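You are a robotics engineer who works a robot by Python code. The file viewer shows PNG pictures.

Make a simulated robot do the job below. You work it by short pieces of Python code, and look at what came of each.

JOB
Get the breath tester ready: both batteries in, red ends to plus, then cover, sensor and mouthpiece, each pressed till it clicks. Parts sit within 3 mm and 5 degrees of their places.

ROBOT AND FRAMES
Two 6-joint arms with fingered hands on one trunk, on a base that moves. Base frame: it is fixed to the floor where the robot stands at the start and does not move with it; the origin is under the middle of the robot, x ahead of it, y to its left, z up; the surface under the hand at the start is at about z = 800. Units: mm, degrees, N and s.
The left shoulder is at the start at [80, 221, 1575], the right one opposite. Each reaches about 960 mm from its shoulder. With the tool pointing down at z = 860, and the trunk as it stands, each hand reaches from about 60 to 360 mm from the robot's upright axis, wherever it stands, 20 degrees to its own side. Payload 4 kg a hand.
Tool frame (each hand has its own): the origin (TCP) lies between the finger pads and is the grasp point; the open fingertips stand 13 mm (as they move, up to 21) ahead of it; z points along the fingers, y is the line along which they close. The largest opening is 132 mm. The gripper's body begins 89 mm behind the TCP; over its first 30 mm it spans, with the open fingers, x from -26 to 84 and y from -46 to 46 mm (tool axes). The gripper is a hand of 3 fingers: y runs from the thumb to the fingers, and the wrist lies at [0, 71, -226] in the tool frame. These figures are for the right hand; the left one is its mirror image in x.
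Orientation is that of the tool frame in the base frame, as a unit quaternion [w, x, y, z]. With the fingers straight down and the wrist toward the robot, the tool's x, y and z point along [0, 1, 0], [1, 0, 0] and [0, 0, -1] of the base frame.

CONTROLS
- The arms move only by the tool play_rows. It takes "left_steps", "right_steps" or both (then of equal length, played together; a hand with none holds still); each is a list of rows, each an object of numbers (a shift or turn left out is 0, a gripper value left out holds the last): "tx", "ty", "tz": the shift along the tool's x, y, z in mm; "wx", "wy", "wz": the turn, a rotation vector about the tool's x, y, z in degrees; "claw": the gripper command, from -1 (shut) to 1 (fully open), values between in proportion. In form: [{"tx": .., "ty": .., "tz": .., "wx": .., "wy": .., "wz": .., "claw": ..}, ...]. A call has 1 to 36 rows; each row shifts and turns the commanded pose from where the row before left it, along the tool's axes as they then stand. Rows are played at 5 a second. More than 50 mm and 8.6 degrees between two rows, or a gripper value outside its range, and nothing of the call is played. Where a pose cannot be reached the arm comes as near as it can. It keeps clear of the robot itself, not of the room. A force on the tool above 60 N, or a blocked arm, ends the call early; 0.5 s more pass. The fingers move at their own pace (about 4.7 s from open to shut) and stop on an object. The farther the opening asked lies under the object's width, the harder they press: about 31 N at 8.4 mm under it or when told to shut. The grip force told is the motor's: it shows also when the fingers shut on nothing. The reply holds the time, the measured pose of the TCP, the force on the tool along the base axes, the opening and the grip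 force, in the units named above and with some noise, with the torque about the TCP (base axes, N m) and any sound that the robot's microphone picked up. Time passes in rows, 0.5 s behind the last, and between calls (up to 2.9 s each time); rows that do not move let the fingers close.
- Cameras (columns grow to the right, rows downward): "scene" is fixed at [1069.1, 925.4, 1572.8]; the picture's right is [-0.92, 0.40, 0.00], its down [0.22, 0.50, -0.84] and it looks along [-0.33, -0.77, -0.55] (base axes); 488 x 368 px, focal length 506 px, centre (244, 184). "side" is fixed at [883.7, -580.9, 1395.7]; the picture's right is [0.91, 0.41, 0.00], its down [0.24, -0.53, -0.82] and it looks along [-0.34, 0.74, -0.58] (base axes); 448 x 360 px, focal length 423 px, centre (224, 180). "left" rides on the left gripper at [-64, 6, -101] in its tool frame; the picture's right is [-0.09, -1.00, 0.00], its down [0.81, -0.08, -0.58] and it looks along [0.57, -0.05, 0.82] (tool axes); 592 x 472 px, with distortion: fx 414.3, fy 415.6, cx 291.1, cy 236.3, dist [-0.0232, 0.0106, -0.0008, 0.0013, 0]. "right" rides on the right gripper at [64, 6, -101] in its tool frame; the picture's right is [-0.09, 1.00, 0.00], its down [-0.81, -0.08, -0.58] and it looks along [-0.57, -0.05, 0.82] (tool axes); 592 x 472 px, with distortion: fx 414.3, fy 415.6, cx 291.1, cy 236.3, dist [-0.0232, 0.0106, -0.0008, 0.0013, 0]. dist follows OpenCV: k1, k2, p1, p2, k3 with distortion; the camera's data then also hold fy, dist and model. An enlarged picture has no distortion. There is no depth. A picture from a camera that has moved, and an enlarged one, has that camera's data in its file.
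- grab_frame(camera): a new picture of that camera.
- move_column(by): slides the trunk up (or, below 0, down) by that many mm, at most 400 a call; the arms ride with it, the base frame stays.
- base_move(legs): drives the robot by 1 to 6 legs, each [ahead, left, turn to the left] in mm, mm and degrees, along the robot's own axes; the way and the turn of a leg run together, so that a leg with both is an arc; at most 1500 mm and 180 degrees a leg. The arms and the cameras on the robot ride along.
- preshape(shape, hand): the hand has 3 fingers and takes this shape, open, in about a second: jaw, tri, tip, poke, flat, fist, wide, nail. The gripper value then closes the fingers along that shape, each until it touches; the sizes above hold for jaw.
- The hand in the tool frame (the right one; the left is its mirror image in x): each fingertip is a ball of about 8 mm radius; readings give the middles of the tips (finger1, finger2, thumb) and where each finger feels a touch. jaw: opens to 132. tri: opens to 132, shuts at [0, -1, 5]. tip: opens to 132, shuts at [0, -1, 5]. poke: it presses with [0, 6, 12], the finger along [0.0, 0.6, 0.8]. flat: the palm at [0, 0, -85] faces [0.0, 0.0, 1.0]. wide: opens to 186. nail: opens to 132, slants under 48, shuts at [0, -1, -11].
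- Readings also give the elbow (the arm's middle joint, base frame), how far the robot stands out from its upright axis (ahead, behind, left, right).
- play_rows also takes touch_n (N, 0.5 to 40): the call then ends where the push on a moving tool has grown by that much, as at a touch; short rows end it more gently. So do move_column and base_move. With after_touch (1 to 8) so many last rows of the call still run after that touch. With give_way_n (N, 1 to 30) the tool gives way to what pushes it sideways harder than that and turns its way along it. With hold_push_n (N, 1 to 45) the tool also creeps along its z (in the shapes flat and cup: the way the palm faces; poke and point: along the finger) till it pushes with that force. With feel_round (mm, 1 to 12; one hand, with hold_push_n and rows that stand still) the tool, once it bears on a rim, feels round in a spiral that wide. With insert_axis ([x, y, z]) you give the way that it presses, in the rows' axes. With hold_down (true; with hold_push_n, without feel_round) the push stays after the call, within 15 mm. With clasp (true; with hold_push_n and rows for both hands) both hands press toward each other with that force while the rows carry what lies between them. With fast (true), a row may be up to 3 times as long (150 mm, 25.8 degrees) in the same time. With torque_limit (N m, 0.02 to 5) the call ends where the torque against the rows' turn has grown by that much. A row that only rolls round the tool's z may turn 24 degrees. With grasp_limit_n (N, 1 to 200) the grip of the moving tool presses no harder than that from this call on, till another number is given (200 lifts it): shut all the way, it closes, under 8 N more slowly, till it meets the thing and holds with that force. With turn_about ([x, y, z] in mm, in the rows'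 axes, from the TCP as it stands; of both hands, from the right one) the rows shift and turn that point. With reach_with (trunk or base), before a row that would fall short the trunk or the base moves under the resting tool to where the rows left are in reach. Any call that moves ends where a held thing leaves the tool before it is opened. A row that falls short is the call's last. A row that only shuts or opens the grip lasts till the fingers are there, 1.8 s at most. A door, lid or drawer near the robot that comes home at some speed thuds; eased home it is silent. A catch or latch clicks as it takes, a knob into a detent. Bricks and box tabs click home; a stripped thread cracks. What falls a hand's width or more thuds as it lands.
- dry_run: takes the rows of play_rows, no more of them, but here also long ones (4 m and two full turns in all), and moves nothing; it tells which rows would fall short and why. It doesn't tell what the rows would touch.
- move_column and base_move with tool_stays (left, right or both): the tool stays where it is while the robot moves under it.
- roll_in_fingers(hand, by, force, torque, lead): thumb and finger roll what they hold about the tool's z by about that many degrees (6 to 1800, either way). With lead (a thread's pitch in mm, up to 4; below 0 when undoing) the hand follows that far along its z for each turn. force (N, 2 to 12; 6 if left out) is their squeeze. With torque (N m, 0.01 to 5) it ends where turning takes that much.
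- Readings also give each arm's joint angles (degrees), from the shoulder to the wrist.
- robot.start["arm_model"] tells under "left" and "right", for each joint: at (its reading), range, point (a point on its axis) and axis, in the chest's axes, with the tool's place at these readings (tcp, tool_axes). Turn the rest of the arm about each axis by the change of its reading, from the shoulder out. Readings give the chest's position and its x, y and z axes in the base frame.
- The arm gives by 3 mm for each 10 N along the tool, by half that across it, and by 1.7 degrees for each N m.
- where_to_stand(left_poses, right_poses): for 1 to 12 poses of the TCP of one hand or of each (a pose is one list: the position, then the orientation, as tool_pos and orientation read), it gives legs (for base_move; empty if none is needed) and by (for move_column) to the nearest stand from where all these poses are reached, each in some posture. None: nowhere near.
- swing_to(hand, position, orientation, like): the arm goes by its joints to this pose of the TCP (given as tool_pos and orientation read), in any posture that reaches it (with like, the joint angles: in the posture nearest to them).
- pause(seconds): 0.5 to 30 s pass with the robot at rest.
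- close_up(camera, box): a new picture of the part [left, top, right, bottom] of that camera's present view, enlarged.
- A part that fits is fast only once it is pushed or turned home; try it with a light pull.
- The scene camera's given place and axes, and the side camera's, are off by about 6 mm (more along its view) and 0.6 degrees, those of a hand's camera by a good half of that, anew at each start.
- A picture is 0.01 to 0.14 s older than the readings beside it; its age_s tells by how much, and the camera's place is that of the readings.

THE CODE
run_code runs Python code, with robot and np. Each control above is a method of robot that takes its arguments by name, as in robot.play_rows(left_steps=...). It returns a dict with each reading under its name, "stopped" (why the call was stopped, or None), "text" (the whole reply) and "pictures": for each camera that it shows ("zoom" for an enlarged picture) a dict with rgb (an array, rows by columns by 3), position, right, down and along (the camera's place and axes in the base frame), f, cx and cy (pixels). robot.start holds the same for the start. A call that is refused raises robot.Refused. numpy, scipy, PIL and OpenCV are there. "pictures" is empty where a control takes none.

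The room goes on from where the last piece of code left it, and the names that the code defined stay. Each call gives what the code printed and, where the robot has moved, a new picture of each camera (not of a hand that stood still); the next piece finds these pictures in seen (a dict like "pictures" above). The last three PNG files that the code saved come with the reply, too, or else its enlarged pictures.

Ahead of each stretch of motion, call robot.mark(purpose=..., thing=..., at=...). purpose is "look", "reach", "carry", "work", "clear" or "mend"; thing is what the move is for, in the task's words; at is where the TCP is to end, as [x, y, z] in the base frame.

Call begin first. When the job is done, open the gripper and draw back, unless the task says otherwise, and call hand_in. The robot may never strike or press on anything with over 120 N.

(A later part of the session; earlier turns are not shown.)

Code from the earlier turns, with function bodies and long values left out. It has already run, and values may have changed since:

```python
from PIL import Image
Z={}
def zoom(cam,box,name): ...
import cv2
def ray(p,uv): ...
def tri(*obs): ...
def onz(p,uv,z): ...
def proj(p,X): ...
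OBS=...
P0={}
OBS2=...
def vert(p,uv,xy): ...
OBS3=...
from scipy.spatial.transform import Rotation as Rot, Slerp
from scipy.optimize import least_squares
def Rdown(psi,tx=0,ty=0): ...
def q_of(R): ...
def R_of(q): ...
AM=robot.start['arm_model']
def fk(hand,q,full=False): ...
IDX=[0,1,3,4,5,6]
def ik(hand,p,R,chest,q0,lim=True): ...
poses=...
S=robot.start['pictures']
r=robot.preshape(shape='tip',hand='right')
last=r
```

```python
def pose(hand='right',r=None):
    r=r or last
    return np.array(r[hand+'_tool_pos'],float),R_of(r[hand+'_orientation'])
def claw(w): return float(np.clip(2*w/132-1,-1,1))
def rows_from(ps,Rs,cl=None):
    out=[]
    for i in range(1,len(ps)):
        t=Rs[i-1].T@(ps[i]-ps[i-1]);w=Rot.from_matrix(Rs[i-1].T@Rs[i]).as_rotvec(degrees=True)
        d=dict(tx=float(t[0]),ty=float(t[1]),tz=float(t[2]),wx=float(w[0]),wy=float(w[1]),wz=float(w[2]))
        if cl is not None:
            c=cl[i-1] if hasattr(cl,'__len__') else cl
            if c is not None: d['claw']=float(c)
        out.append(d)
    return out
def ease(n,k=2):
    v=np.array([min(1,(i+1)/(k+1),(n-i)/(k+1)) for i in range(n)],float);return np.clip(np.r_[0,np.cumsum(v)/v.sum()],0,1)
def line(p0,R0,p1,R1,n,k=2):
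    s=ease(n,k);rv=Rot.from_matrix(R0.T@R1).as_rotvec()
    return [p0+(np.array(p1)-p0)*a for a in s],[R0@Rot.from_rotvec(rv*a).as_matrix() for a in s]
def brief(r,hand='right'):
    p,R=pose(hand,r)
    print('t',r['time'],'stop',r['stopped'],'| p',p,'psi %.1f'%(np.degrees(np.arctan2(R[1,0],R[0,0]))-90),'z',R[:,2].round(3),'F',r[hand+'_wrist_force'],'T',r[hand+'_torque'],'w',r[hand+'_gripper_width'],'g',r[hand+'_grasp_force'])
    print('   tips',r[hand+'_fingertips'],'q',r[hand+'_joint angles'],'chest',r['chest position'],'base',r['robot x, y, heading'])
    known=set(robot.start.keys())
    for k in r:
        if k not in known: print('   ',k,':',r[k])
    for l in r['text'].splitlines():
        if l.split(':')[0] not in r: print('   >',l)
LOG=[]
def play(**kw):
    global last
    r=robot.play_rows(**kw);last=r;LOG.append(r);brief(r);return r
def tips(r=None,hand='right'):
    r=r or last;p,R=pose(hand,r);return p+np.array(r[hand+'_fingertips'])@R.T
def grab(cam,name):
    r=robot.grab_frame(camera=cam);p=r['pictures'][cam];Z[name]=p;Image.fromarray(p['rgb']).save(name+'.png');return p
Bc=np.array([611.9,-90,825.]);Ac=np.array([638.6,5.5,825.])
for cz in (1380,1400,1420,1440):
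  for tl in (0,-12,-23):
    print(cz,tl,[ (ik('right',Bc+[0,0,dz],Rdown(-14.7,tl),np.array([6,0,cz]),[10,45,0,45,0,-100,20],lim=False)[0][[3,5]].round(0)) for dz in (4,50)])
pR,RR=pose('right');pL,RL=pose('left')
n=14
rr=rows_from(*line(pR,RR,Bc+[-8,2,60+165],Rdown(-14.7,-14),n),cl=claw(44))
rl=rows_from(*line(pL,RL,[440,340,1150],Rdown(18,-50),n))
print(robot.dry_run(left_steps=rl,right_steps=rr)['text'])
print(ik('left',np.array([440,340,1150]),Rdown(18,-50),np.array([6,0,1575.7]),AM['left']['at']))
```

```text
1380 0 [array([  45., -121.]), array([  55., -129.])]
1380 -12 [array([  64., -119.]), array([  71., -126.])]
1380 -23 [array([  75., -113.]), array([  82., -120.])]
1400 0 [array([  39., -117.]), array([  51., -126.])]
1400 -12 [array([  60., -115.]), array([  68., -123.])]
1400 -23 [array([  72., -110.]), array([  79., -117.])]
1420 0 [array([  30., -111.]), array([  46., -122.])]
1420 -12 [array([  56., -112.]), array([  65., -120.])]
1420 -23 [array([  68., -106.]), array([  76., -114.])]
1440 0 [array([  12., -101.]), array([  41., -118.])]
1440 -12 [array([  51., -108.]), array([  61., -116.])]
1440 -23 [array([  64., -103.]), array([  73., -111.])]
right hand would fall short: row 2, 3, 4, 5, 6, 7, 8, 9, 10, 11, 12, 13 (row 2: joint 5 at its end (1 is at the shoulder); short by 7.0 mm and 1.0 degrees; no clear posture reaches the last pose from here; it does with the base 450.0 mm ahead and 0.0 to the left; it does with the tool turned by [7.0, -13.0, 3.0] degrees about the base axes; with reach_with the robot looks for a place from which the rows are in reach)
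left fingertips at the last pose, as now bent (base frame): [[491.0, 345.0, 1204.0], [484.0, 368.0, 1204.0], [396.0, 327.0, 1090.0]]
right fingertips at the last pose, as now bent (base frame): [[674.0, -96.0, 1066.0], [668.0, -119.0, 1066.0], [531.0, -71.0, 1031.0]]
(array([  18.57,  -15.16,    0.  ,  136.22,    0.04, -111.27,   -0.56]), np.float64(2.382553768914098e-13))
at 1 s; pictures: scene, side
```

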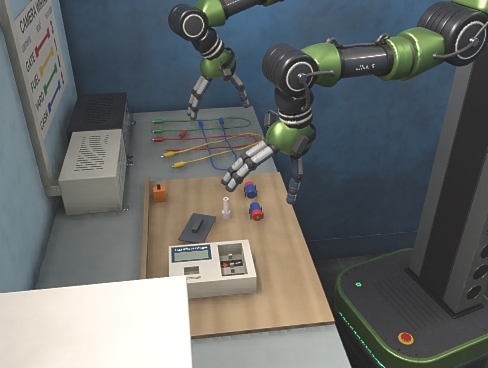

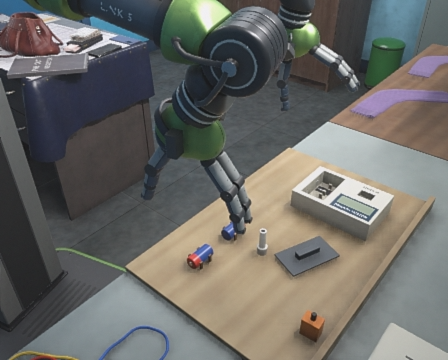

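```python
n=15
tgt=Bc+[-12,3,55+135]
rr=rows_from(*line(pR,RR,tgt,Rdown(-14.7,-19),n),cl=claw(44))
rl=rows_from(*line(pL,RL,[440,340,1150],Rdown(18,-50),n))
t=robot.dry_run(left_steps=rl,right_steps=rr)['text'];print(t)
if 'fall short' not in t:
    robot.mark(purpose="reach",thing="first battery",at=[612,-90,832])
    r=play(left_steps=rl,right_steps=rr);brief(r,'left')
    if not r['stopped']:
        last=robot.move_column(by=-135);brief(last)
```

```text
right hand would fall short: row 2, 3, 4, 5, 6, 7, 8, 9, 10, 11, 12, 13, 14 (row 2: joint 5 at its end (1 is at the shoulder); short by 6.0 mm and 1.0 degrees; no clear posture reaches the last pose from here; it does with the base -71.0 mm ahead and 71.0 to the left; it does with the tool turned by [14.0, -4.0, 5.0] degrees about the base axes; with reach_with the robot looks for a place from which the rows are in reach)
left fingertips at the last pose, as now bent (base frame): [[491.0, 345.0, 1204.0], [484.0, 368.0, 1204.0], [396.0, 327.0, 1090.0]]
right fingertips at the last pose, as now bent (base frame): [[668.0, -94.0, 1037.0], [662.0, -118.0, 1037.0], [529.0, -70.0, 990.0]]
at 1 s; pictures: scene, side
```

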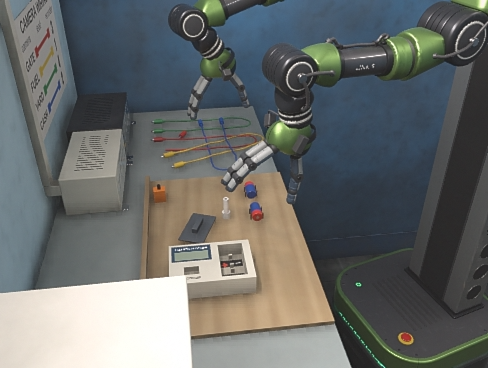

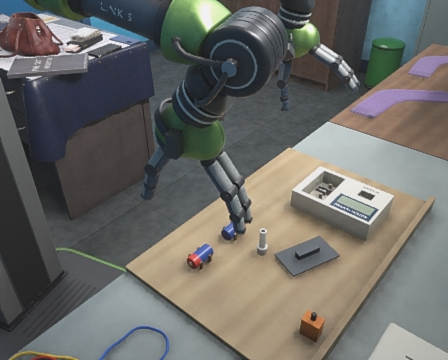

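```python
def chest(r=None):
    r=r or last
    return np.array(r['chest position'],float),np.array(r['chest axes'],float).T
def ikw(p,R,q0=None,hand='right',lim=False,dc=(0,0,0)):
    c,C=chest();C=Rot.from_matrix(C).as_matrix()
    pm,Rm=pose(hand);a,_=fk(hand,last[hand+'_joint angles']);off=C.T@(pm-c)-a
    return ik(hand,C.T@(np.array(p)-c-np.array(dc))-off,C.T@R,np.zeros(3),last[hand+'_joint angles'] if q0 is None else q0,lim=lim)
def jpath(ps,Rs,hand='right',dc=(0,0,0),show=True):
    q=None;Q=[]
    for p,R in zip(ps,Rs):
        q,e=ikw(p,R,q,hand,dc=dc);Q.append(np.r_[q[IDX],e])
    if show: print(np.array(Q).round(0))
    return np.array(Q)
jpath(*line(pR,RR,tgt,Rdown(-14.7,-19),8))
for dz,tl in ((100,-20),(80,-20),(100,-25)):
    tgt=Bc+[-12,3,55+dz]
    ps,Rs=line(pR,RR,tgt,Rdown(-14.7,tl),n)
    print(dz,tl,jpath(ps,Rs,show=False)[:,4].round(0))
    print(robot.dry_run(right_steps=rows_from(ps,Rs))['text'])
```

```text
[[  -3.   54.   21.    2. -115.    3.    0.]
 [  -4.   50.   30.    3. -118.    5.    0.]
 [  -5.   44.   40.    5. -121.    8.    0.]
 [  -6.   38.   51.    7. -122.   13.    0.]
 [  -8.   34.   58.    9. -122.   18.    0.]
 [ -10.   30.   65.   10. -121.   23.    0.]
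 [ -12.   26.   70.   11. -119.   28.    0.]
 [ -14.   24.   73.   11. -117.   31.    0.]
 [ -15.   23.   75.   11. -116.   33.    0.]]
100 -20 [-115. -117. -118. -120. -120. -120. -120. -119. -118. -117. -116. -114. -113. -111. -110. -110.]
right hand would fall short: row 2, 3, 4, 5, 6, 7, 8, 9, 10, 11, 12, 13, 14 (row 2: joint 5 at its end (1 is at the shoulder); short by 7.0 mm and 1.0 degrees; another posture of the arm reaches the last pose; with reach_with the robot looks for a place from which the rows are in reach)
right fingertips at the last pose, as now bent (base frame): [[668.0, -94.0, 1004.0], [662.0, -118.0, 1004.0], [530.0, -70.0, 953.0]]
80 -20 [-115. -116. -118. -119. -119. -119. -118. -117. -116. -115. -113. -112. -110. -108. -107. -106.]
right hand would fall short: row 2, 3, 4, 5, 6, 7, 8, 9, 10, 11, 12, 13, 14 (row 2: joint 5 at its end (1 is at the shoulder); short by 7.0 mm and 1.0 degrees; another posture of the arm reaches the last pose; with reach_with the robot looks for a place from which the rows are in reach)
right fingertips at the last pose, as now bent (base frame): [[668.0, -94.0, 984.0], [662.0, -118.0, 984.0], [530.0, -70.0, 934.0]]
100 -25 [-115. -117. -119. -120. -120. -120. -119. -118. -117. -116. -114. -112. -111. -109. -107. -106.]
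right hand would fall short: row 2, 3, 4, 5, 6, 7, 8, 9, 10, 11, 12, 13, 14 (row 2: joint 5 at its end (1 is at the shoulder); short by 7.0 mm and 2.0 degrees; another posture of the arm reaches the last pose; with reach_with the robot looks for a place from which the rows are in reach)
right fingertips at the last pose, as now bent (base frame): [[666.0, -94.0, 1010.0], [660.0, -117.0, 1010.0], [532.0, -71.0, 948.0]]
at 1 s; pictures: scene, side
```

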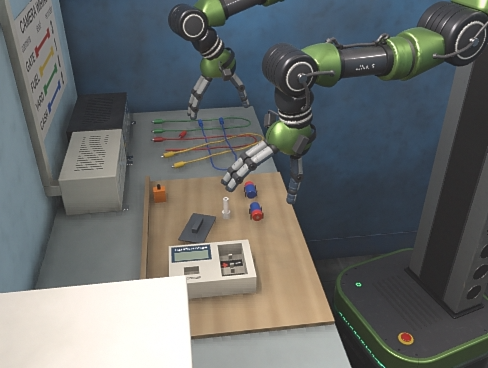

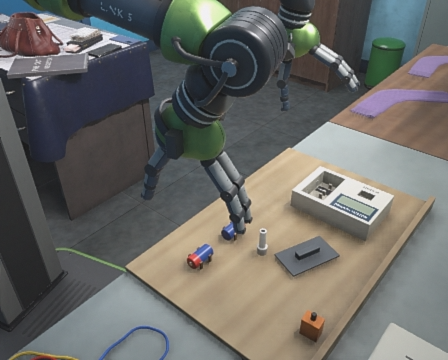

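```python
def fkw(q,hand='right'):
    c,C=chest();C=Rot.from_matrix(C).as_matrix()
    pm,Rm=pose(hand);a,_=fk(hand,last[hand+'_joint angles']);off=C.T@(pm-c)-a
    a,B=fk(hand,q);return c+C@(a+off),C@B
def jline(p1,R1,n,hand='right',q1g=None,k=2):
    p0,R0=pose(hand);q0,_=ikw(p0,R0,hand=hand);q1,e=ikw(p1,R1,q1g,hand)
    s=ease(n,k);o=[fkw(q0+(q1-q0)*a,hand) for a in s]
    ps=[a for a,b in o];Rs=[Rot.from_matrix(b).as_matrix() for a,b in o]
    ps[0],Rs[0],ps[-1],Rs[-1]=p0,R0,np.array(p1,float),R1
    return ps,Rs
tgt=Bc+[-12,3,55+95]
ps,Rs=jline(tgt,Rdown(-14.7,-20),n,q1g=[-15,23,0,75,11,-110,33])
print(np.array(ps).round(0))
rr=rows_from(ps,Rs,cl=claw(44))
t=robot.dry_run(left_steps=rl,right_steps=rr)['text'];print(t)
if 'fall short' not in t:
    robot.mark(purpose="reach",thing="first battery",at=[612,-90,832])
    r=play(left_steps=rl,right_steps=rr);brief(r,'left')
    if not r['stopped']:
        last=robot.move_column(by=-95);brief(last)
```

```text
[[ 658. -182. 1031.]
 [ 658. -180. 1028.]
 [ 658. -174. 1022.]
 [ 658. -166. 1015.]
 [ 657. -158. 1008.]
 [ 655. -150. 1001.]
 [ 652. -142.  996.]
 [ 648. -134.  991.]
 [ 644. -127.  986.]
 [ 638. -119.  983.]
 [ 632. -112.  980.]
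 [ 625. -106.  977.]
 [ 617.  -99.  976.]
 [ 609.  -93.  975.]
 [ 603.  -89.  975.]
 [ 600.  -87.  975.]]
every row is in reach
left fingertips at the last pose, as now bent (base frame): [[491.0, 345.0, 1204.0], [484.0, 368.0, 1204.0], [396.0, 327.0, 1090.0]]
right fingertips at the last pose, as now bent (base frame): [[668.0, -95.0, 999.0], [662.0, -118.0, 999.0], [530.0, -70.0, 949.0]]
t 5.2 stop None | p [597.4 -87.3 978.2] psi -14.7 z [ 0.33 -0.09 -0.94] F [0.2, -1.1, 0.2] T [0.01, 0.01, 0.0] w 42.3 g 0.0
   tips [[11.8, 29.7, 6.2], [-11.7, 30.9, 5.3], [0.1, -30.6, 3.8]] q [-15.0, 22.7, 0.0, 69.0, 10.3, -109.0, 31.5] chest [3.7, -0.5, 1574.8] base [-0.4, 1.4, -0.2]
    left joints allow a turn about the tool's z of : [170.0, -100.0]
    right joints allow a turn about the tool's z of : [140.0, -210.0]
t 5.2 stop None | p [ 438.5  340.6 1150.6] psi 18.0 z [ 0.73  0.23 -0.64] F [0.5, -0.7, 0.4] T [0.02, 0.02, 0.01] w 131.9 g 0.0
   tips [[-11.4, 73.8, 5.1], [11.9, 74.5, 4.7], [0.1, -75.1, 4.3]] q [19.0, -15.5, 0.0, 137.1, 0.5, -111.5, -0.8] chest [3.7, -0.5, 1574.8] base [-0.4, 1.4, -0.2]
    left joints allow a turn about the tool's z of : [170.0, -100.0]
    right joints allow a turn about the tool's z of : [140.0, -210.0]
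t 7.0 stop None | p [596.2 -87.4 883.7] psi -14.7 z [ 0.33 -0.09 -0.94] F [0.0, -0.1, 0.7] T [0.0, 0.02, -0.04] w 42.3 g 0.1
   tips [[11.8, 29.7, 6.2], [-11.7, 30.9, 5.3], [0.1, -30.6, 3.8]] q [-15.0, 22.6, 0.0, 69.3, 10.4, -109.1, 31.5] chest [2.7, -0.3, 1480.2] base [-0.4, 1.4, -0.2]
at 7 s; pictures: scene, right, left, side
```

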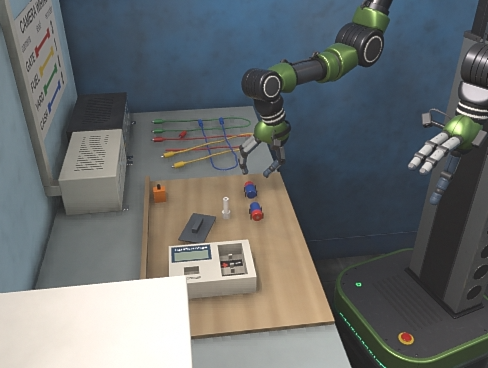

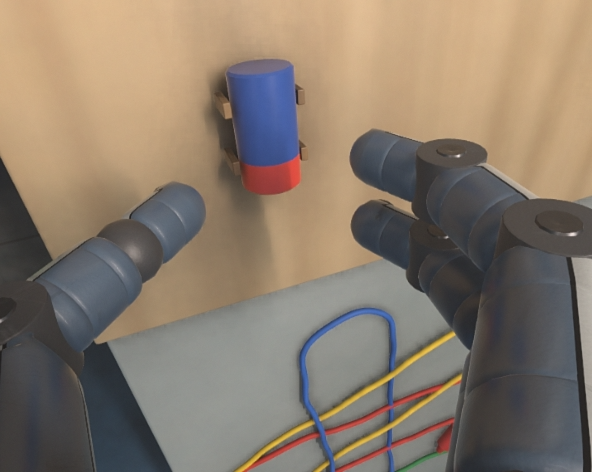

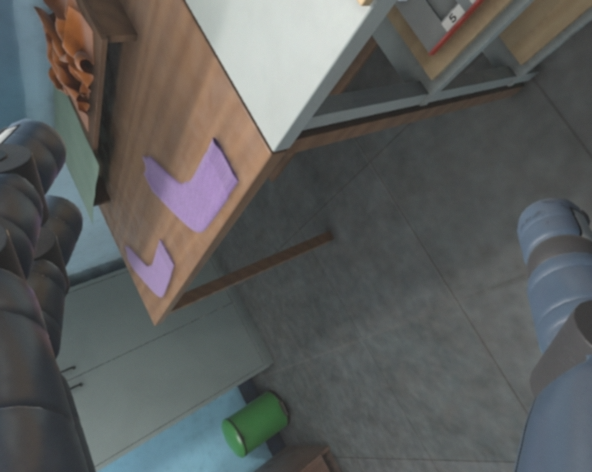

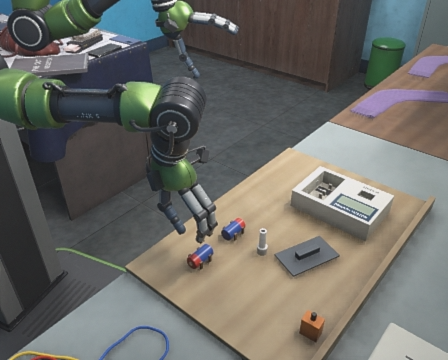

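```python
Z['r1']=seen['right'];Z['l1']=seen['left'];st1=last
zoom('right',[170,45,370,205],'r_B')
zoom('scene',[215,125,315,200],'sc_h1')
zoom('side',[140,175,260,275],'sd_h1')
print(tips())
for k in ['B-xr','B-xb','B+xr','B+xb']: print(k,proj('r_B',P0[k]))
for k in ['r1','sc_h1','sd_h1']: print(k,proj(k,tips()))
```

```text
r_B {'position': array([584.9, -17.5, 981.9]), 'right': array([ 0.88, -0.33,  0.34]), 'down': array([-0.46, -0.72,  0.52]), 'along': array([ 0.08, -0.61, -0.79]), 'f': 1219.6, 'cx': 359.0, 'cy': 566.2, 'age_s': 0.107, 'rgb': (476, 592, 3)}
sc_h1 {'position': array([1069.1,  925.4, 1572.8]), 'right': array([-0.92,  0.4 ,  0.  ]), 'down': array([ 0.22,  0.5 , -0.84]), 'along': array([-0.33, -0.77, -0.55]), 'f': 2467.0, 'cx': 141.5, 'cy': 288.9, 'age_s': 0.099, 'rgb': (368, 488, 3)}
sd_h1 {'position': array([ 883.7, -580.9, 1395.7]), 'right': array([0.91, 0.41, 0.  ]), 'down': array([ 0.24, -0.53, -0.82]), 'along': array([-0.34,  0.74, -0.58]), 'f': 1522.4, 'cx': 310.4, 'cy': 18.0, 'age_s': 0.117, 'rgb': (360, 448, 3)}
[[ 628.25  -83.6   887.92]
 [ 623.1  -106.54  889.17]
 [ 569.62  -80.33  869.77]]
B-xr [[233.98 382.23]]
B-xb [[205.19 211.61]]
B+xr [[433.52 339.69]]
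B+xb [[422.25 172.43]]
r1 [[389.46 162.22]
 [390.54 231.7 ]
 [189.03 218.05]]
sc_h1 [[150.31 229.17]
 [142.   204.28]
 [252.9  237.97]]
sd_h1 [[255.79 203.76]
 [225.15 228.21]
 [156.77 194.17]]
at 7 s; pictures: r_B.png, sc_h1.png, sd_h1.png
```

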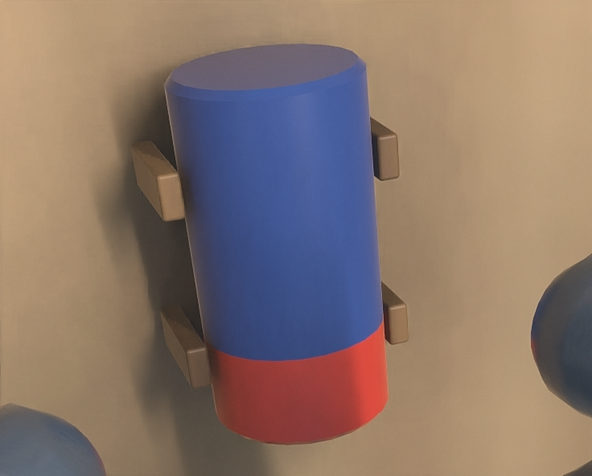

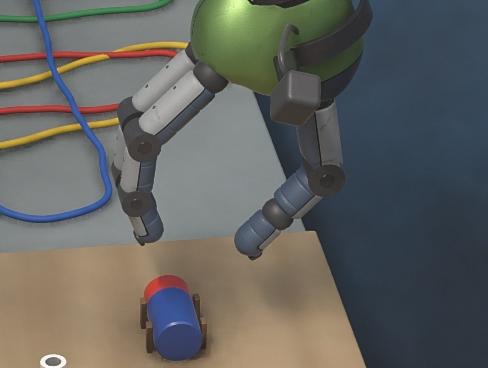

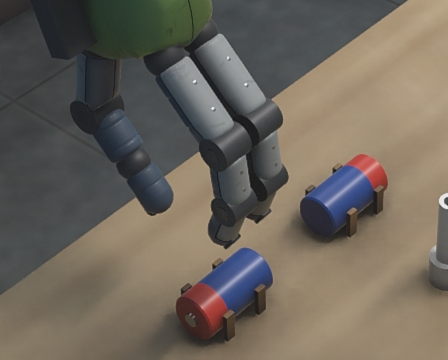

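```python
zoom('right',[320,110,520,270],'r_f')
zoom('right',[120,160,245,260],'r_t')
zoom('scene',[232,150,288,205],'sc_t')
```

```text
r_f {'position': array([584.9, -17.5, 981.9]), 'right': array([ 0.88, -0.33,  0.34]), 'down': array([-0.46, -0.72,  0.52]), 'along': array([ 0.08, -0.61, -0.79]), 'f': 1219.6, 'cx': -85.1, 'cy': 374.3, 'age_s': 0.107, 'rgb': (476, 592, 3)}
r_t {'position': array([584.9, -17.5, 981.9]), 'right': array([ 0.88, -0.33,  0.34]), 'down': array([-0.46, -0.72,  0.52]), 'along': array([ 0.08, -0.61, -0.79]), 'f': 1946.7, 'cx': 808.8, 'cy': 361.5, 'age_s': 0.107, 'rgb': (476, 592, 3)}
sc_t {'position': array([1069.1,  925.4, 1572.8]), 'right': array([-0.92,  0.4 ,  0.  ]), 'down': array([ 0.22,  0.5 , -0.84]), 'along': array([-0.33, -0.77, -0.55]), 'f': 3382.5, 'cx': 136.9, 'cy': 227.5, 'age_s': 0.099, 'rgb': (368, 488, 3)}
at 7 s; pictures: r_f.png, r_t.png, sc_t.png
```

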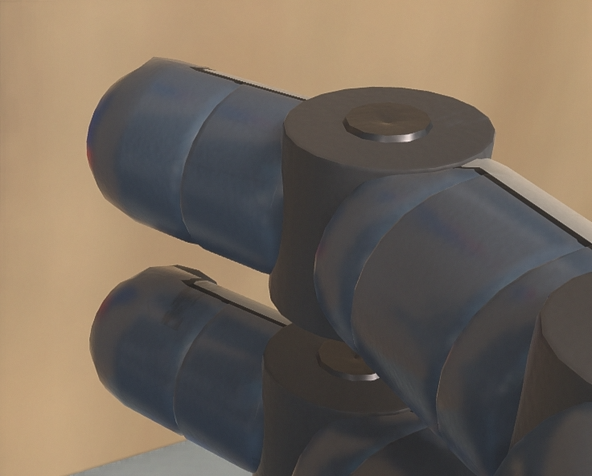

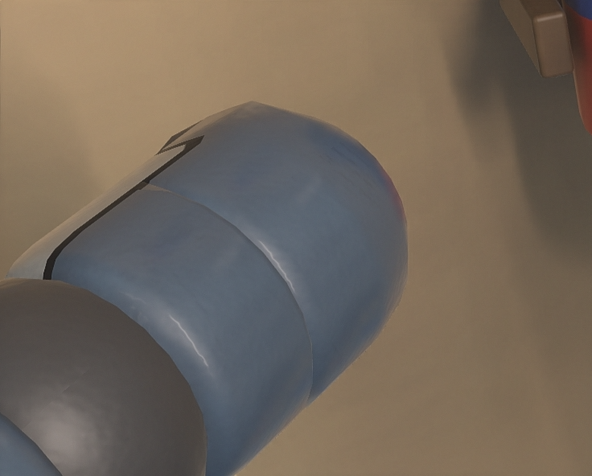

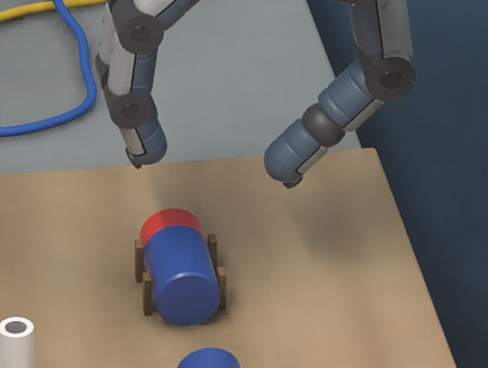

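```python
zoom('side',[168,205,228,253],'sd_t')
zoom('side',[212,212,256,247],'sd_A')
zoom('scene',[236,178,276,224],'sc_AB')
for k in ['r_f','r_t','sc_t','sd_t']: print(k,proj(k,tips()))
```

```text
sd_t {'position': array([ 883.7, -580.9, 1395.7]), 'right': array([0.91, 0.41, 0.  ]), 'down': array([ 0.24, -0.53, -0.82]), 'along': array([-0.34,  0.74, -0.58]), 'f': 3157.6, 'cx': 418.1, 'cy': -185.9, 'age_s': 0.117, 'rgb': (360, 448, 3)}
sd_A {'position': array([ 883.7, -580.9, 1395.7]), 'right': array([0.91, 0.41, 0.  ]), 'down': array([ 0.24, -0.53, -0.82]), 'along': array([-0.34,  0.74, -0.58]), 'f': 4305.8, 'cx': 122.2, 'cy': -324.0, 'age_s': 0.117, 'rgb': (360, 448, 3)}
sc_AB {'position': array([1069.1,  925.4, 1572.8]), 'right': array([-0.92,  0.4 ,  0.  ]), 'down': array([ 0.22,  0.5 , -0.84]), 'along': array([-0.33, -0.77, -0.55]), 'f': 4044.3, 'cx': 148.0, 'cy': 48.0, 'age_s': 0.099, 'rgb': (368, 488, 3)}
r_f [[ 204.62  156.77]
 [ 207.73  360.86]
 [-386.28  320.68]]
r_t [[1271.24   14.28]
 [1276.21  340.04]
 [ 328.06  275.92]]
sc_t [[148.97 145.61]
 [137.58 111.47]
 [289.64 157.67]]
sd_t [[304.84 199.38]
 [241.28 250.1 ]
 [ 99.45 179.49]]
at 7 s; pictures: sd_t.png, sd_A.png, sc_AB.png
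```

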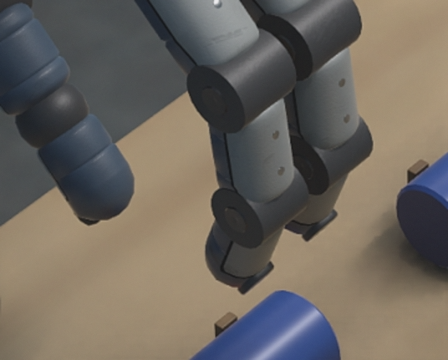

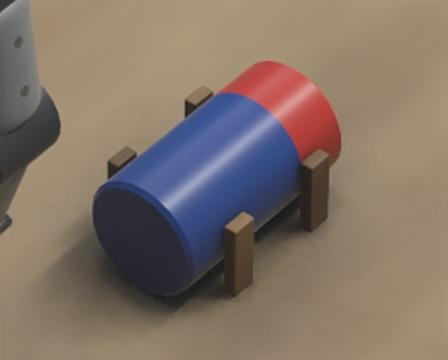

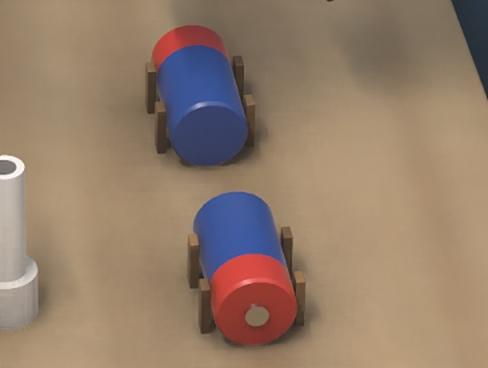

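```python
def camof(n): return {'sc':'scene','sd':'side'}.get(n[:2]) or {'r':'right','l':'left'}[n[0]]
CAL={c:np.zeros(6) for c in ['scene','side','right','left']}
def corr(n,cal=None):
    p=dict(Z[n]);d=(cal or CAL)[camof(n)]
    M=np.stack([p['right'],p['down'],p['along']],1)
    p['position']=np.array(p['position'])+M@d[:3]
    M=M@Rot.from_rotvec(d[3:],degrees=True).as_matrix()
    p['right'],p['down'],p['along']=M.T
    return p
OB={}
OB.update({k:v for k,v in OBS.items()});OB.update({k:v for k,v in OBS2.items() if len(v)>1 and k[0]!='h'});OB.update(OBS3)
OB['B-xr']=[('sd_batB',(112,142)),('sc_AB',(238,60)),('r_B',(199,368)),('sd_t',(226,320))][:3]
OB['B-xb']=[('sd_batB',(198,74)),('sc_AB',(249,100)),('r_B',(171,197)),('sd_t',(226,320))]
OB['B+xr']=[('sd_batB',(228,214)),('sc_AB',(150,65)),('r_B',(398,325))]
OB['B+xb']=[('sd_batB',(312,143)),('sc_AB',(160,105)),('r_B',(389,158))]
OB['A+xb']=[('sd_A',(239,222)),('sc_AB',(193,238))]
OB['A-xb']=[('sd_A',(122,156)),('sc_AB',(286,231))]
OB['A+xr']=[('sd_A',(315,159)),('sc_AB',(204,284))]
OB['A-xr']=[('sd_A',(199,96)),('sc_AB',(299,277))]
T=tips(st1)
OB['f1a']=[('r_f',(169,143)),('sc_t',(147,145))]
OB['f2a']=[('r_f',(164,343)),('sd_t',(238,256))]
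OB['tha']=[('r_t',(277,240)),('sc_t',(285,162)),('sd_t',(102,187))]
KN={'f1a':(T[0],0.7),'f2a':(T[1],0.7),'tha':(T[2],0.7)}
FLAT=[['dev+x-y','dev-x-y','dev-x+y','bay+x-y','bay-x-y','bay-x+y','bay+x+y','pk+x-y','pk-x-y','pk-x+y','pk+x+y'],['B-xr','B-xb','B+xr','B+xb','A+xb','A-xb','A+xr','A-xr']]
def ba(show=True):
    global CAL,P
    cams=list(CAL);names=list(OB)
    X0=np.array([tri(*[(corr(n),uv) for n,uv in OB[k]])[0] if len(OB[k])>1 else KN[k][0] for k in names])
    pre=[]
    for i,k in enumerate(names):
        for n,uv in OB[k]:
            p=Z[n];o,d=ray(p,uv);M=np.stack([p['right'],p['down'],p['along']],1)
            pre.append((i,cams.index(camof(n)),o,M,np.linalg.solve(M,d)))
    I=np.array([a[0] for a in pre]);Ci=np.array([a[1] for a in pre]);O=np.array([a[2] for a in pre]);Ms=np.array([a[3] for a in pre]);D=np.array([a[4] for a in pre])
    def f(x):
        c=x[:24].reshape(4,6);X=x[24:].reshape(-1,3)
        Rc=Rot.from_rotvec(c[:,3:],degrees=True).as_matrix()
        o=O+np.einsum('nij,nj->ni',Ms,c[Ci,:3]);d=np.einsum('nij,njk,nk->ni',Ms,Rc[Ci],D)
        res=[(np.cross(X[I]-o,d)/0.35).ravel()]
        res.append((c/np.array([[4,4,7,.4,.4,.4]]*2+[[2.3,2.3,3.5,.25,.25,.25]]*2)).ravel())
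        for k,(Xk,s) in KN.items(): res.append((X[names.index(k)]-Xk)/s)
        for g in FLAT:
            z=np.array([X[names.index(k),2] for k in g]);res.append((z-z.mean())/0.15)
        return np.concatenate(res)
    s=least_squares(f,np.r_[np.concatenate([CAL[c] for c in cams]),X0.ravel()])
    CAL={c:s.x[6*i:6*i+6] for i,c in enumerate(cams)}
    P={k:s.x[24+3*i:27+3*i] for i,k in enumerate(names)}
    e=np.linalg.norm(s.fun[:3*len(I)].reshape(-1,3),axis=1)*0.35
    print(CAL)
    if show:
        for i,k in enumerate(names): print(k,P[k],e[I==i], (P[k]-KN[k][0]) if k in KN else '')
ba()
```

```text
{'scene': array([-0.84,  0.81, -0.73,  0.07,  0.09, -0.2 ]), 'side': array([ 3.23, -0.33,  2.19,  0.04, -0.23,  0.12]), 'right': array([ 3.43,  1.73,  0.08, -0.05,  0.15,  0.  ]), 'left': array([ 0.33,  0.98,  3.97, -0.04,  0.04,  0.25])}
dev+x-y [883.61  88.57 859.47] [0.09 0.1 ] 
dev-x-y [716.5  135.15 859.38] [0.22 0.3 ] 
dev-x+y [748.41 249.16 859.51] [0.53 0.79 0.39] 
bay+x-y [785.19 126.31 859.39] [0.18 0.22] 
bay-x-y [734.5  140.62 859.45] [0.04 0.04] 
bay-x+y [760.83 235.66 859.42] [0.15 0.12 0.25] 
bay+x+y [811.78 221.3  859.46] [0.18 0.33 0.14] 
pk+x-y [874.35 165.43 859.42] [0.07 0.07] 
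pk-x-y [844.36 173.94 859.41] [0.1  0.11] 
pk-x+y [850.56 196.13 859.47] [0.09 0.12] 
pk+x+y [880.51 187.84 859.46] [0.09 0.12] 
cov1 [781.82 -57.68 819.78] [0.3 0.3] 
cov2 [733.4  -21.04 819.8 ] [0.19 0.19] 
cov4 [846.33  26.58 819.89] [0.11 0.11] 
mp_top [707.69 -18.85 867.38] [0.23 0.23] 
sen_top [ 839.42 -154.16  860.51] [0.25 0.25] 
sen+x-y [ 852.09 -167.15  847.51] [0.02 0.02] 
sen-x-y [ 823.33 -161.68  847.17] [0.21 0.21] 
sen-x+y [ 827.34 -141.07  847.47] [0.03 0.03] 
sen+x+y [ 856.01 -146.87  847.65] [0.09 0.09] 
clip2 [770.79 173.84 839.24] [0.1 0.1] 
clip3 [774.63 187.56 839.34] [0.19 0.25 0.08] 
clip4 [782.51 215.74 839.56] [0.18 0.18] 
lab2 -x-y [752.25 198.61 827.43] [0.14 0.14] 
minus2 +x end [768.93 204.39 827.09] [0.31 0.31] 
B-xr [593.4  -96.48 830.07] [0.14 0.14 0.06] 
B-xb [599.84 -73.59 830.03] [0.06 0.27 0.09 0.27] 
B+xr [ 621.92 -104.45  830.15] [0.24 0.27 0.12] 
B+xb [628.29 -81.52 830.15] [0.25 0.14 0.09] 
A+xb [648.4   -9.38 830.12] [0.09 0.09] 
A-xb [620.01  -1.4  830.12] [0.11 0.1 ] 
A+xr [654.83  13.62 830.07] [0.11 0.16] 
A-xr [626.42  21.66 830.05] [0.16 0.18] 
f1a [627.92 -83.7  888.79] [0.12 0.26] [-0.34 -0.1   0.87]
f2a [ 622.5  -106.48  888.7 ] [0.15 0.07] [-0.6   0.07 -0.47]
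tha [570.23 -80.3  869.29] [0.08 0.09 0.19] [ 0.62  0.03 -0.48]
at 7 s; pictures: none, as the robot has not moved
```

```python
YAW=-15.6
ex=np.array([np.cos(np.radians(YAW)),np.sin(np.radians(YAW)),0]);ey=np.array([-ex[1],ex[0],0]);ez=np.array([0,0,1.])
Bc=np.mean([P[k] for k in ['B-xr','B-xb','B+xr','B+xb']],0);Ac=np.mean([P[k] for k in ['A-xr','A-xb','A+xr','A+xb']],0)
def overlay(n,curves,out=None,sc=2):
    p=corr(n);im=cv2.resize(Z[n]['rgb'],None,fx=sc,fy=sc,interpolation=cv2.INTER_CUBIC)
    for c in curves:
        uv=proj(p,np.array(c,float))*sc
        cv2.polylines(im,[np.round(uv*16).astype(np.int32)],False,(0,255,0),1,cv2.LINE_AA,4)
    Image.fromarray(im).save((out or 'ov_'+n)+'.png')
def circle(c,ax,r):
    ax=np.array(ax,float);ax/=np.linalg.norm(ax);a=np.cross(ax,[0.3,0.5,0.81]);a/=np.linalg.norm(a);b=np.cross(ax,a);t=np.linspace(0,2*np.pi,49)[:,None]
    return np.array(c)+r*(np.cos(t)*a+np.sin(t)*b)
def rect(c,a,b): c=np.array(c);return [c+a+b,c+a-b,c-a-b,c-a+b,c+a+b]
def boxw(c,a,b,h): 
    t=rect(c,a,b);u=rect(np.array(c)+h,a,b);return [t,u]+[[x,y] for x,y in zip(t[:4],u[:4])]
def raydist(n,uv,c,ax):
    o,d=ray(corr(n),uv);m=np.cross(d,ax);m/=np.linalg.norm(m);return (c-o)@m
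def f(x):
    c=np.r_[Bc[:2],x[1]]+x[0]*ex
    return [abs(raydist(n,uv,c,ey))-x[2] for n,uv in [('r_B',(167,105)),('r_B',(201,320)),('r_B',(368,90)),('r_B',(380,265)),('sd_batB',(240,57)),('sd_batB',(165,118))]]
s=least_squares(f,[0,825,12.5]);print(s.x,s.fun)
Bc=np.r_[Bc[:2],s.x[1]];Ac[2]=s.x[1];RB=s.x[2]
def batw(c,ax,L=47.6): return [circle(c+ax*a,ax,RB) for a in (-L/2+1,L/2-1)]+[circle(c-ax*L/2,ax,RB-1),circle(c+ax*(L/2+1.5),ax,3.7)]
cv=batw(Bc,-ey)+batw(Ac,ey)
for k in ['B-xr','B-xb','B+xr','B+xb']: cv+=boxw(P[k],1.5*ex,3*ey,-17.8*ez)
for n_ in ['r_B','sd_batB','sc_AB']: overlay(n_,cv)
print(Bc,Ac)
```

```text
[  0.66 824.92  12.97] [-0.02  0.02 -0.01  0.01  0.08 -0.08]
[610.86 -89.01 824.92] [637.42   6.13 824.92]
at 7 s; pictures: ov_r_B.png, ov_sd_batB.png, ov_sc_AB.png
```

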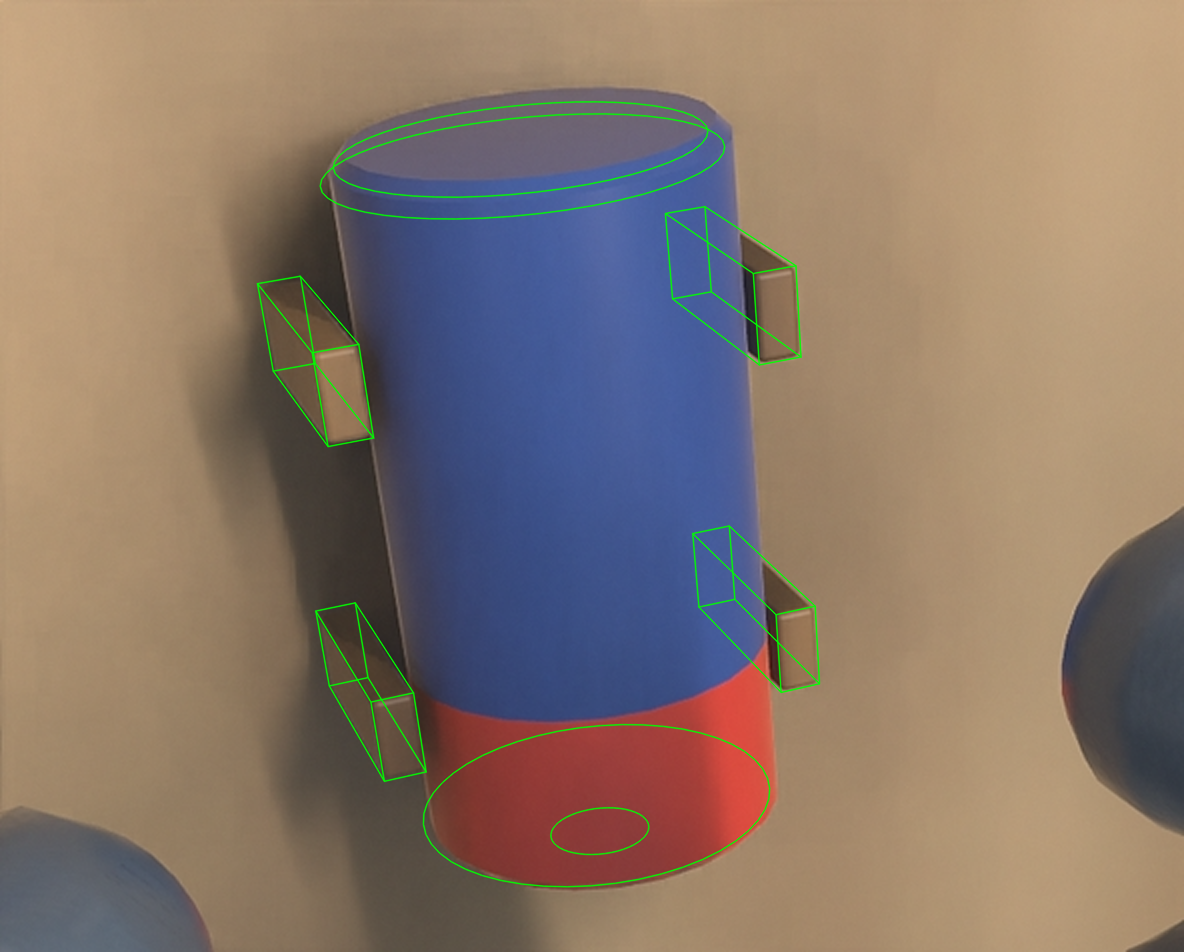

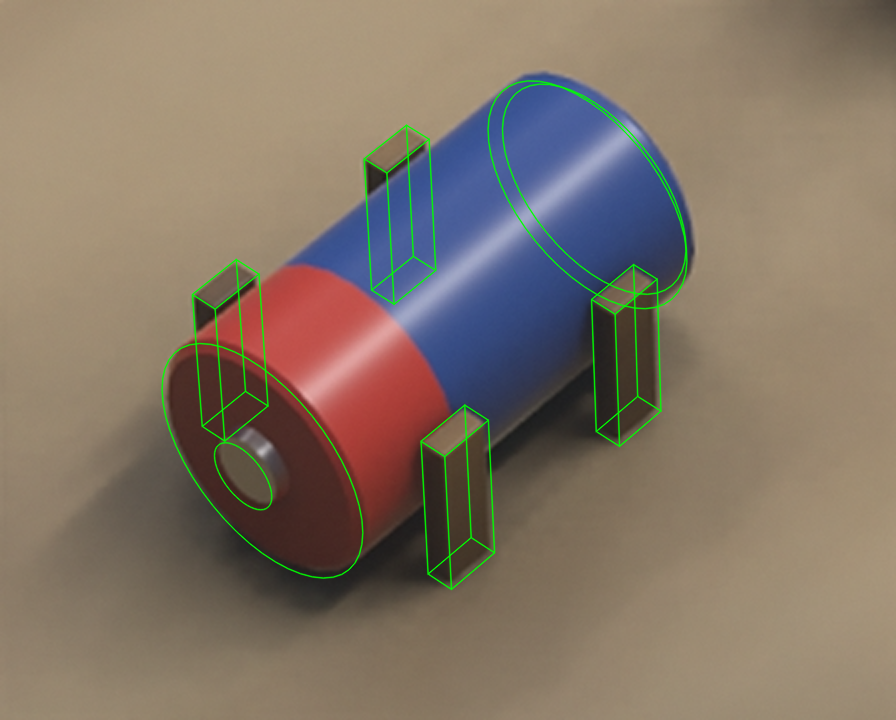

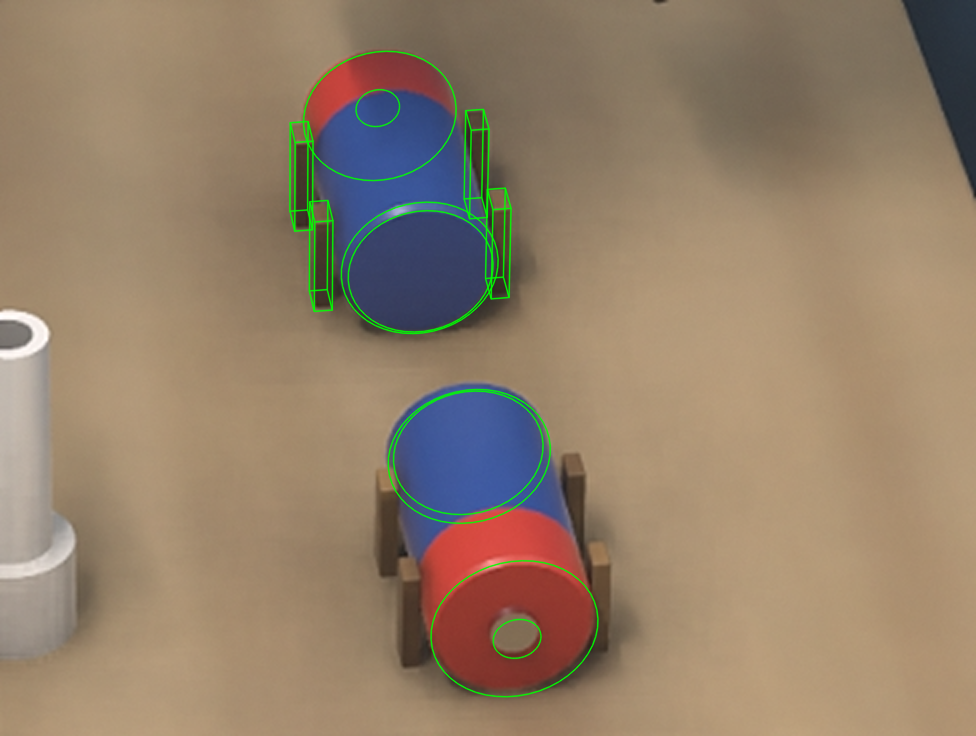

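```python
RB=13.;Bc[2]=Ac[2]=825
def go(p1,R1,n,w=None,k=2,check=True,**kw):
    p0,R0=pose();ps,Rs=line(p0,R0,np.array(p1,float),R0 if R1 is None else R1,n,k)
    return run(ps,Rs,w,check,**kw)
def run(ps,Rs,w=None,check=True,**kw):
    cl=None if w is None else ([None if a is None else claw(a) for a in w] if hasattr(w,'__len__') else claw(w))
    rows=rows_from(ps,Rs,cl)
    if check:
        t=robot.dry_run(right_steps=rows)['text']
        if 'fall short' in t: print(t);jpath(ps,Rs);raise RuntimeError('short')
    return play(right_steps=rows,**kw)
Rg=Rdown(YAW,-26.5)
Tt=Bc-22.3*ex;Tt[2]=822
pg=Tt-Rg@np.array([0.1,-24.5,3.8]);print(pg)
robot.mark(purpose="reach",thing="first battery",at=pg.tolist())
r=go(pg+[0,0,16],Rg,8,w=31.5)
def rel(X,c): return (np.array(X)-c)@np.stack([ex,ey,ez],1)
print(rel(tips(),Bc))
zoom('right',[170,100,420,300],'r_B2')
```

```text
[608.84 -88.55 836.33]
t 9.0 stop None | p [609.2 -88.3 852.1] psi -15.7 z [ 0.44 -0.12 -0.89] F [-0.5, -0.9, 0.7] T [0.03, -0.01, -0.01] w 31.3 g 0.1
   tips [[11.2, 23.6, 5.5], [-11.6, 24.2, 5.9], [-0.5, -24.8, 3.9]] q [-16.1, 21.1, 0.0, 65.6, 7.0, -97.7, 32.1] chest [2.8, -0.3, 1480.1] base [-0.4, 1.4, -0.2]
    right joints allow a turn about the tool's z of : [130.0, -210.0]
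[[ 21.76  11.39  32.89]
 [ 22.44 -11.41  32.78]
 [-22.14  -0.2   12.4 ]]
r_B2 {'position': array([587.7, -16.2, 944.9]), 'right': array([ 0.83, -0.33,  0.45]), 'down': array([-0.54, -0.7 ,  0.48]), 'along': array([ 0.15, -0.64, -0.76]), 'f': 977.5, 'cx': 287.2, 'cy': 323.7, 'age_s': 0.098, 'rgb': (476, 592, 3)}
at 9 s; pictures: scene, right, side, r_B2.png
```

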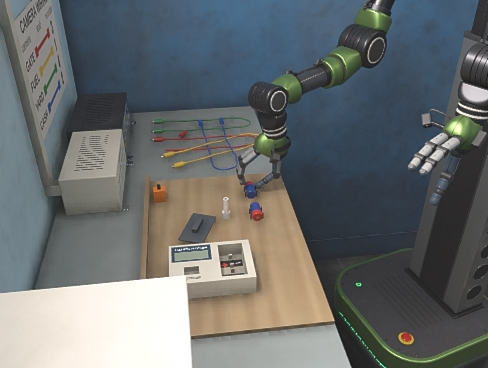

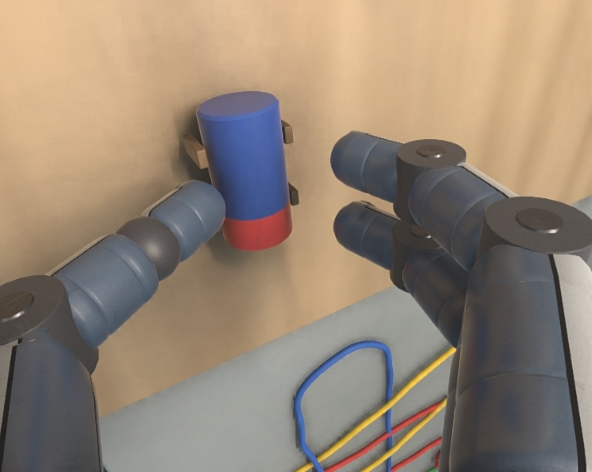

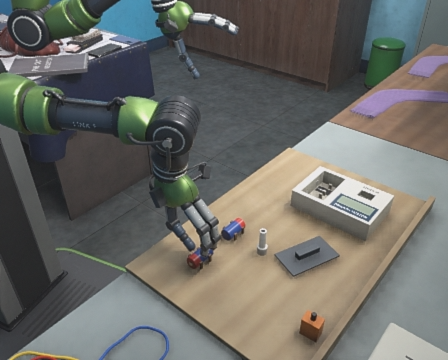

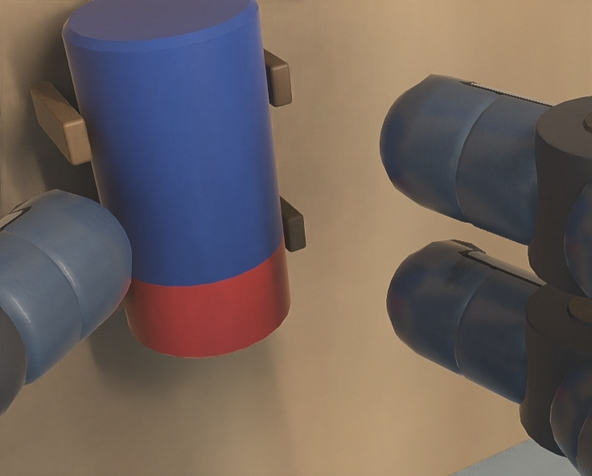

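```python
for k,uv in [('B-xb',(77,141)),('B+xb',(282,84)),('B+xr',(294,232))]:
    print(k,rel(onz(corr('r_B2'),uv,830.1),P[k]))
print(proj(corr('r_B2'),tips()))
p,R=pose()
r=go(p+[0,0,-16]+0.2*ey,None,5,k=1,touch_n=3)
print(rel(tips(),Bc))
zoom('right',[170,100,420,300],'r_B3')
zoom('scene',[225,165,285,210],'sc_B3')
```

```text
B-xb [-0.59  0.38  0.07]
B+xb [-0.77  0.29 -0.05]
B+xr [-1.29  0.87 -0.05]
[[445.34 142.64]
 [449.33 299.47]
 [ 63.77 265.28]]
t 10.5 stop None | p [609.9 -89.7 838. ] psi -15.8 z [ 0.44 -0.12 -0.89] F [-0.7, 0.1, 0.8] T [-0.02, 0.01, 0.0] w 31.2 g 0.0
   tips [[11.2, 23.6, 5.5], [-11.6, 24.2, 5.9], [-0.5, -24.8, 3.9]] q [-16.1, 21.6, 0.0, 62.2, 7.0, -94.8, 31.6] chest [2.6, -0.2, 1480.2] base [-0.4, 1.4, -0.2]
    right_touch : [None, None, [-1.4, -27.4, 15.4]]
    right joints allow a turn about the tool's z of : [130.0, -210.0]
[[ 22.83  10.16  18.84]
 [ 23.46 -12.64  18.68]
 [-21.07  -1.28  -1.73]]
r_B3 {'position': array([588. , -16.1, 929.7]), 'right': array([ 0.83, -0.33,  0.45]), 'down': array([-0.53, -0.7 ,  0.48]), 'along': array([ 0.16, -0.64, -0.75]), 'f': 977.5, 'cx': 287.2, 'cy': 323.7, 'age_s': 0.104, 'rgb': (476, 592, 3)}
sc_B3 {'position': array([1069.1,  925.4, 1572.8]), 'right': array([-0.92,  0.4 ,  0.  ]), 'down': array([ 0.22,  0.5 , -0.84]), 'along': array([-0.33, -0.77, -0.55]), 'f': 4111.7, 'cx': 154.5, 'cy': 155.5, 'age_s': 0.096, 'rgb': (368, 488, 3)}
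at 11 s; pictures: scene, right, side, r_B3.png, sc_B3.png
```

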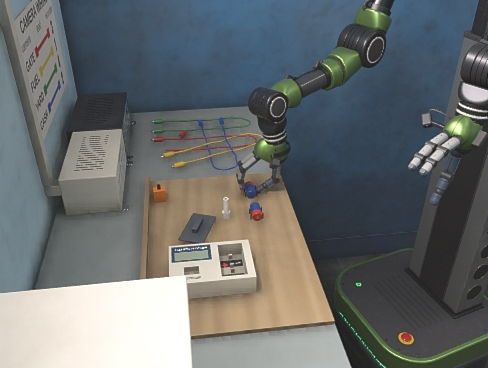

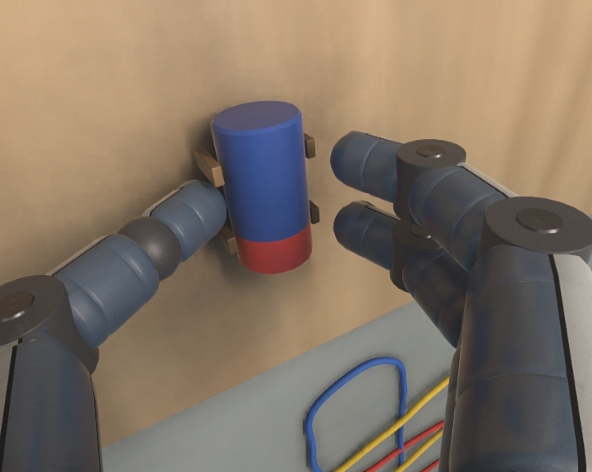

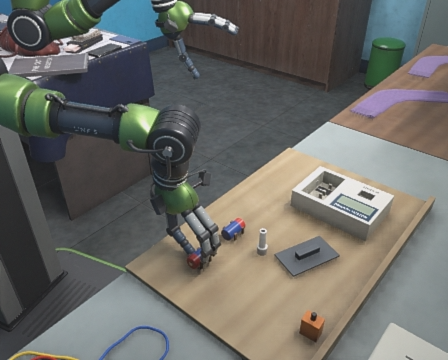

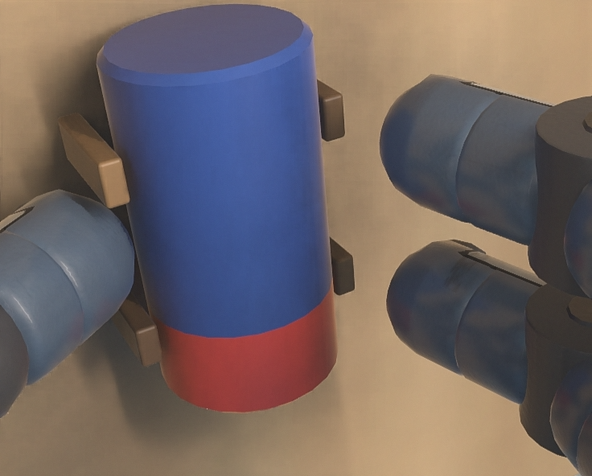

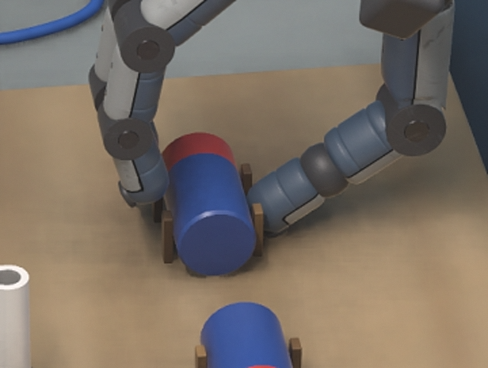

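```python
p,R=pose()
th0=np.array([-0.5,-24.8,3.9]);Tw=p+R@th0
ps=[p];Rs=[R]
for a,dy in ((1,1.7),(2,3.5),(2,3.8),(2,3.8),(2,3.8),(2,3.8)):
    Rn=R@Rot.from_rotvec([a,0,0],degrees=True).as_matrix()
    ps.append(Tw-Rn@(th0+[0,dy,0])+0.5*ey);Rs.append(Rn)
r=run(ps,Rs,w=[27.5,24,0,0,0,0],grasp_limit_n=10)
print(rel(tips(),Bc))
zoom('right',[170,90,420,290],'r_B4')
zoom('scene',[225,165,285,210],'sc_B4')
```

```text
t 12.2 stop None | p [606.5 -87.1 834.6] psi -15.7 z [ 0.4  -0.11 -0.91] F [0.5, 0.0, 1.9] T [-0.01, -0.02, 0.02] w 23.8 g 10.3
   tips [[12.3, 18.7, 4.0], [-11.7, 18.3, 3.7], [0.0, -16.8, 1.3]] q [-15.7, 22.8, 0.0, 60.2, 8.3, -95.9, 31.2] chest [2.9, -0.2, 1480.2] base [-0.4, 1.4, -0.2]
    left_mean force : [0.19, 0.09, -0.27]
    right_mean force : [0.46, 0.22, 1.48]
    right_touch : [[11.7, 12.9, 7.4], [-11.7, 12.5, 7.4], [0.2, -11.0, 5.3]]
    right joints allow a turn about the tool's z of : [130.0, -210.0]
[[ 13.98  12.9   13.83]
 [ 13.44 -11.1   13.78]
 [-19.45   0.76   1.42]]
r_B4 {'position': array([589.3, -16.6, 928.1]), 'right': array([ 0.84, -0.34,  0.42]), 'down': array([-0.52, -0.7 ,  0.49]), 'along': array([ 0.13, -0.63, -0.77]), 'f': 977.2, 'cx': 287.1, 'cy': 347.3, 'age_s': 0.101, 'rgb': (476, 592, 3)}
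sc_B4 {'position': array([1069.1,  925.4, 1572.8]), 'right': array([-0.92,  0.4 ,  0.  ]), 'down': array([ 0.22,  0.5 , -0.84]), 'along': array([-0.33, -0.77, -0.55]), 'f': 4111.7, 'cx': 154.5, 'cy': 155.5, 'age_s': 0.093, 'rgb': (368, 488, 3)}
at 12 s; pictures: scene, right, side, r_B4.png, sc_B4.png
```

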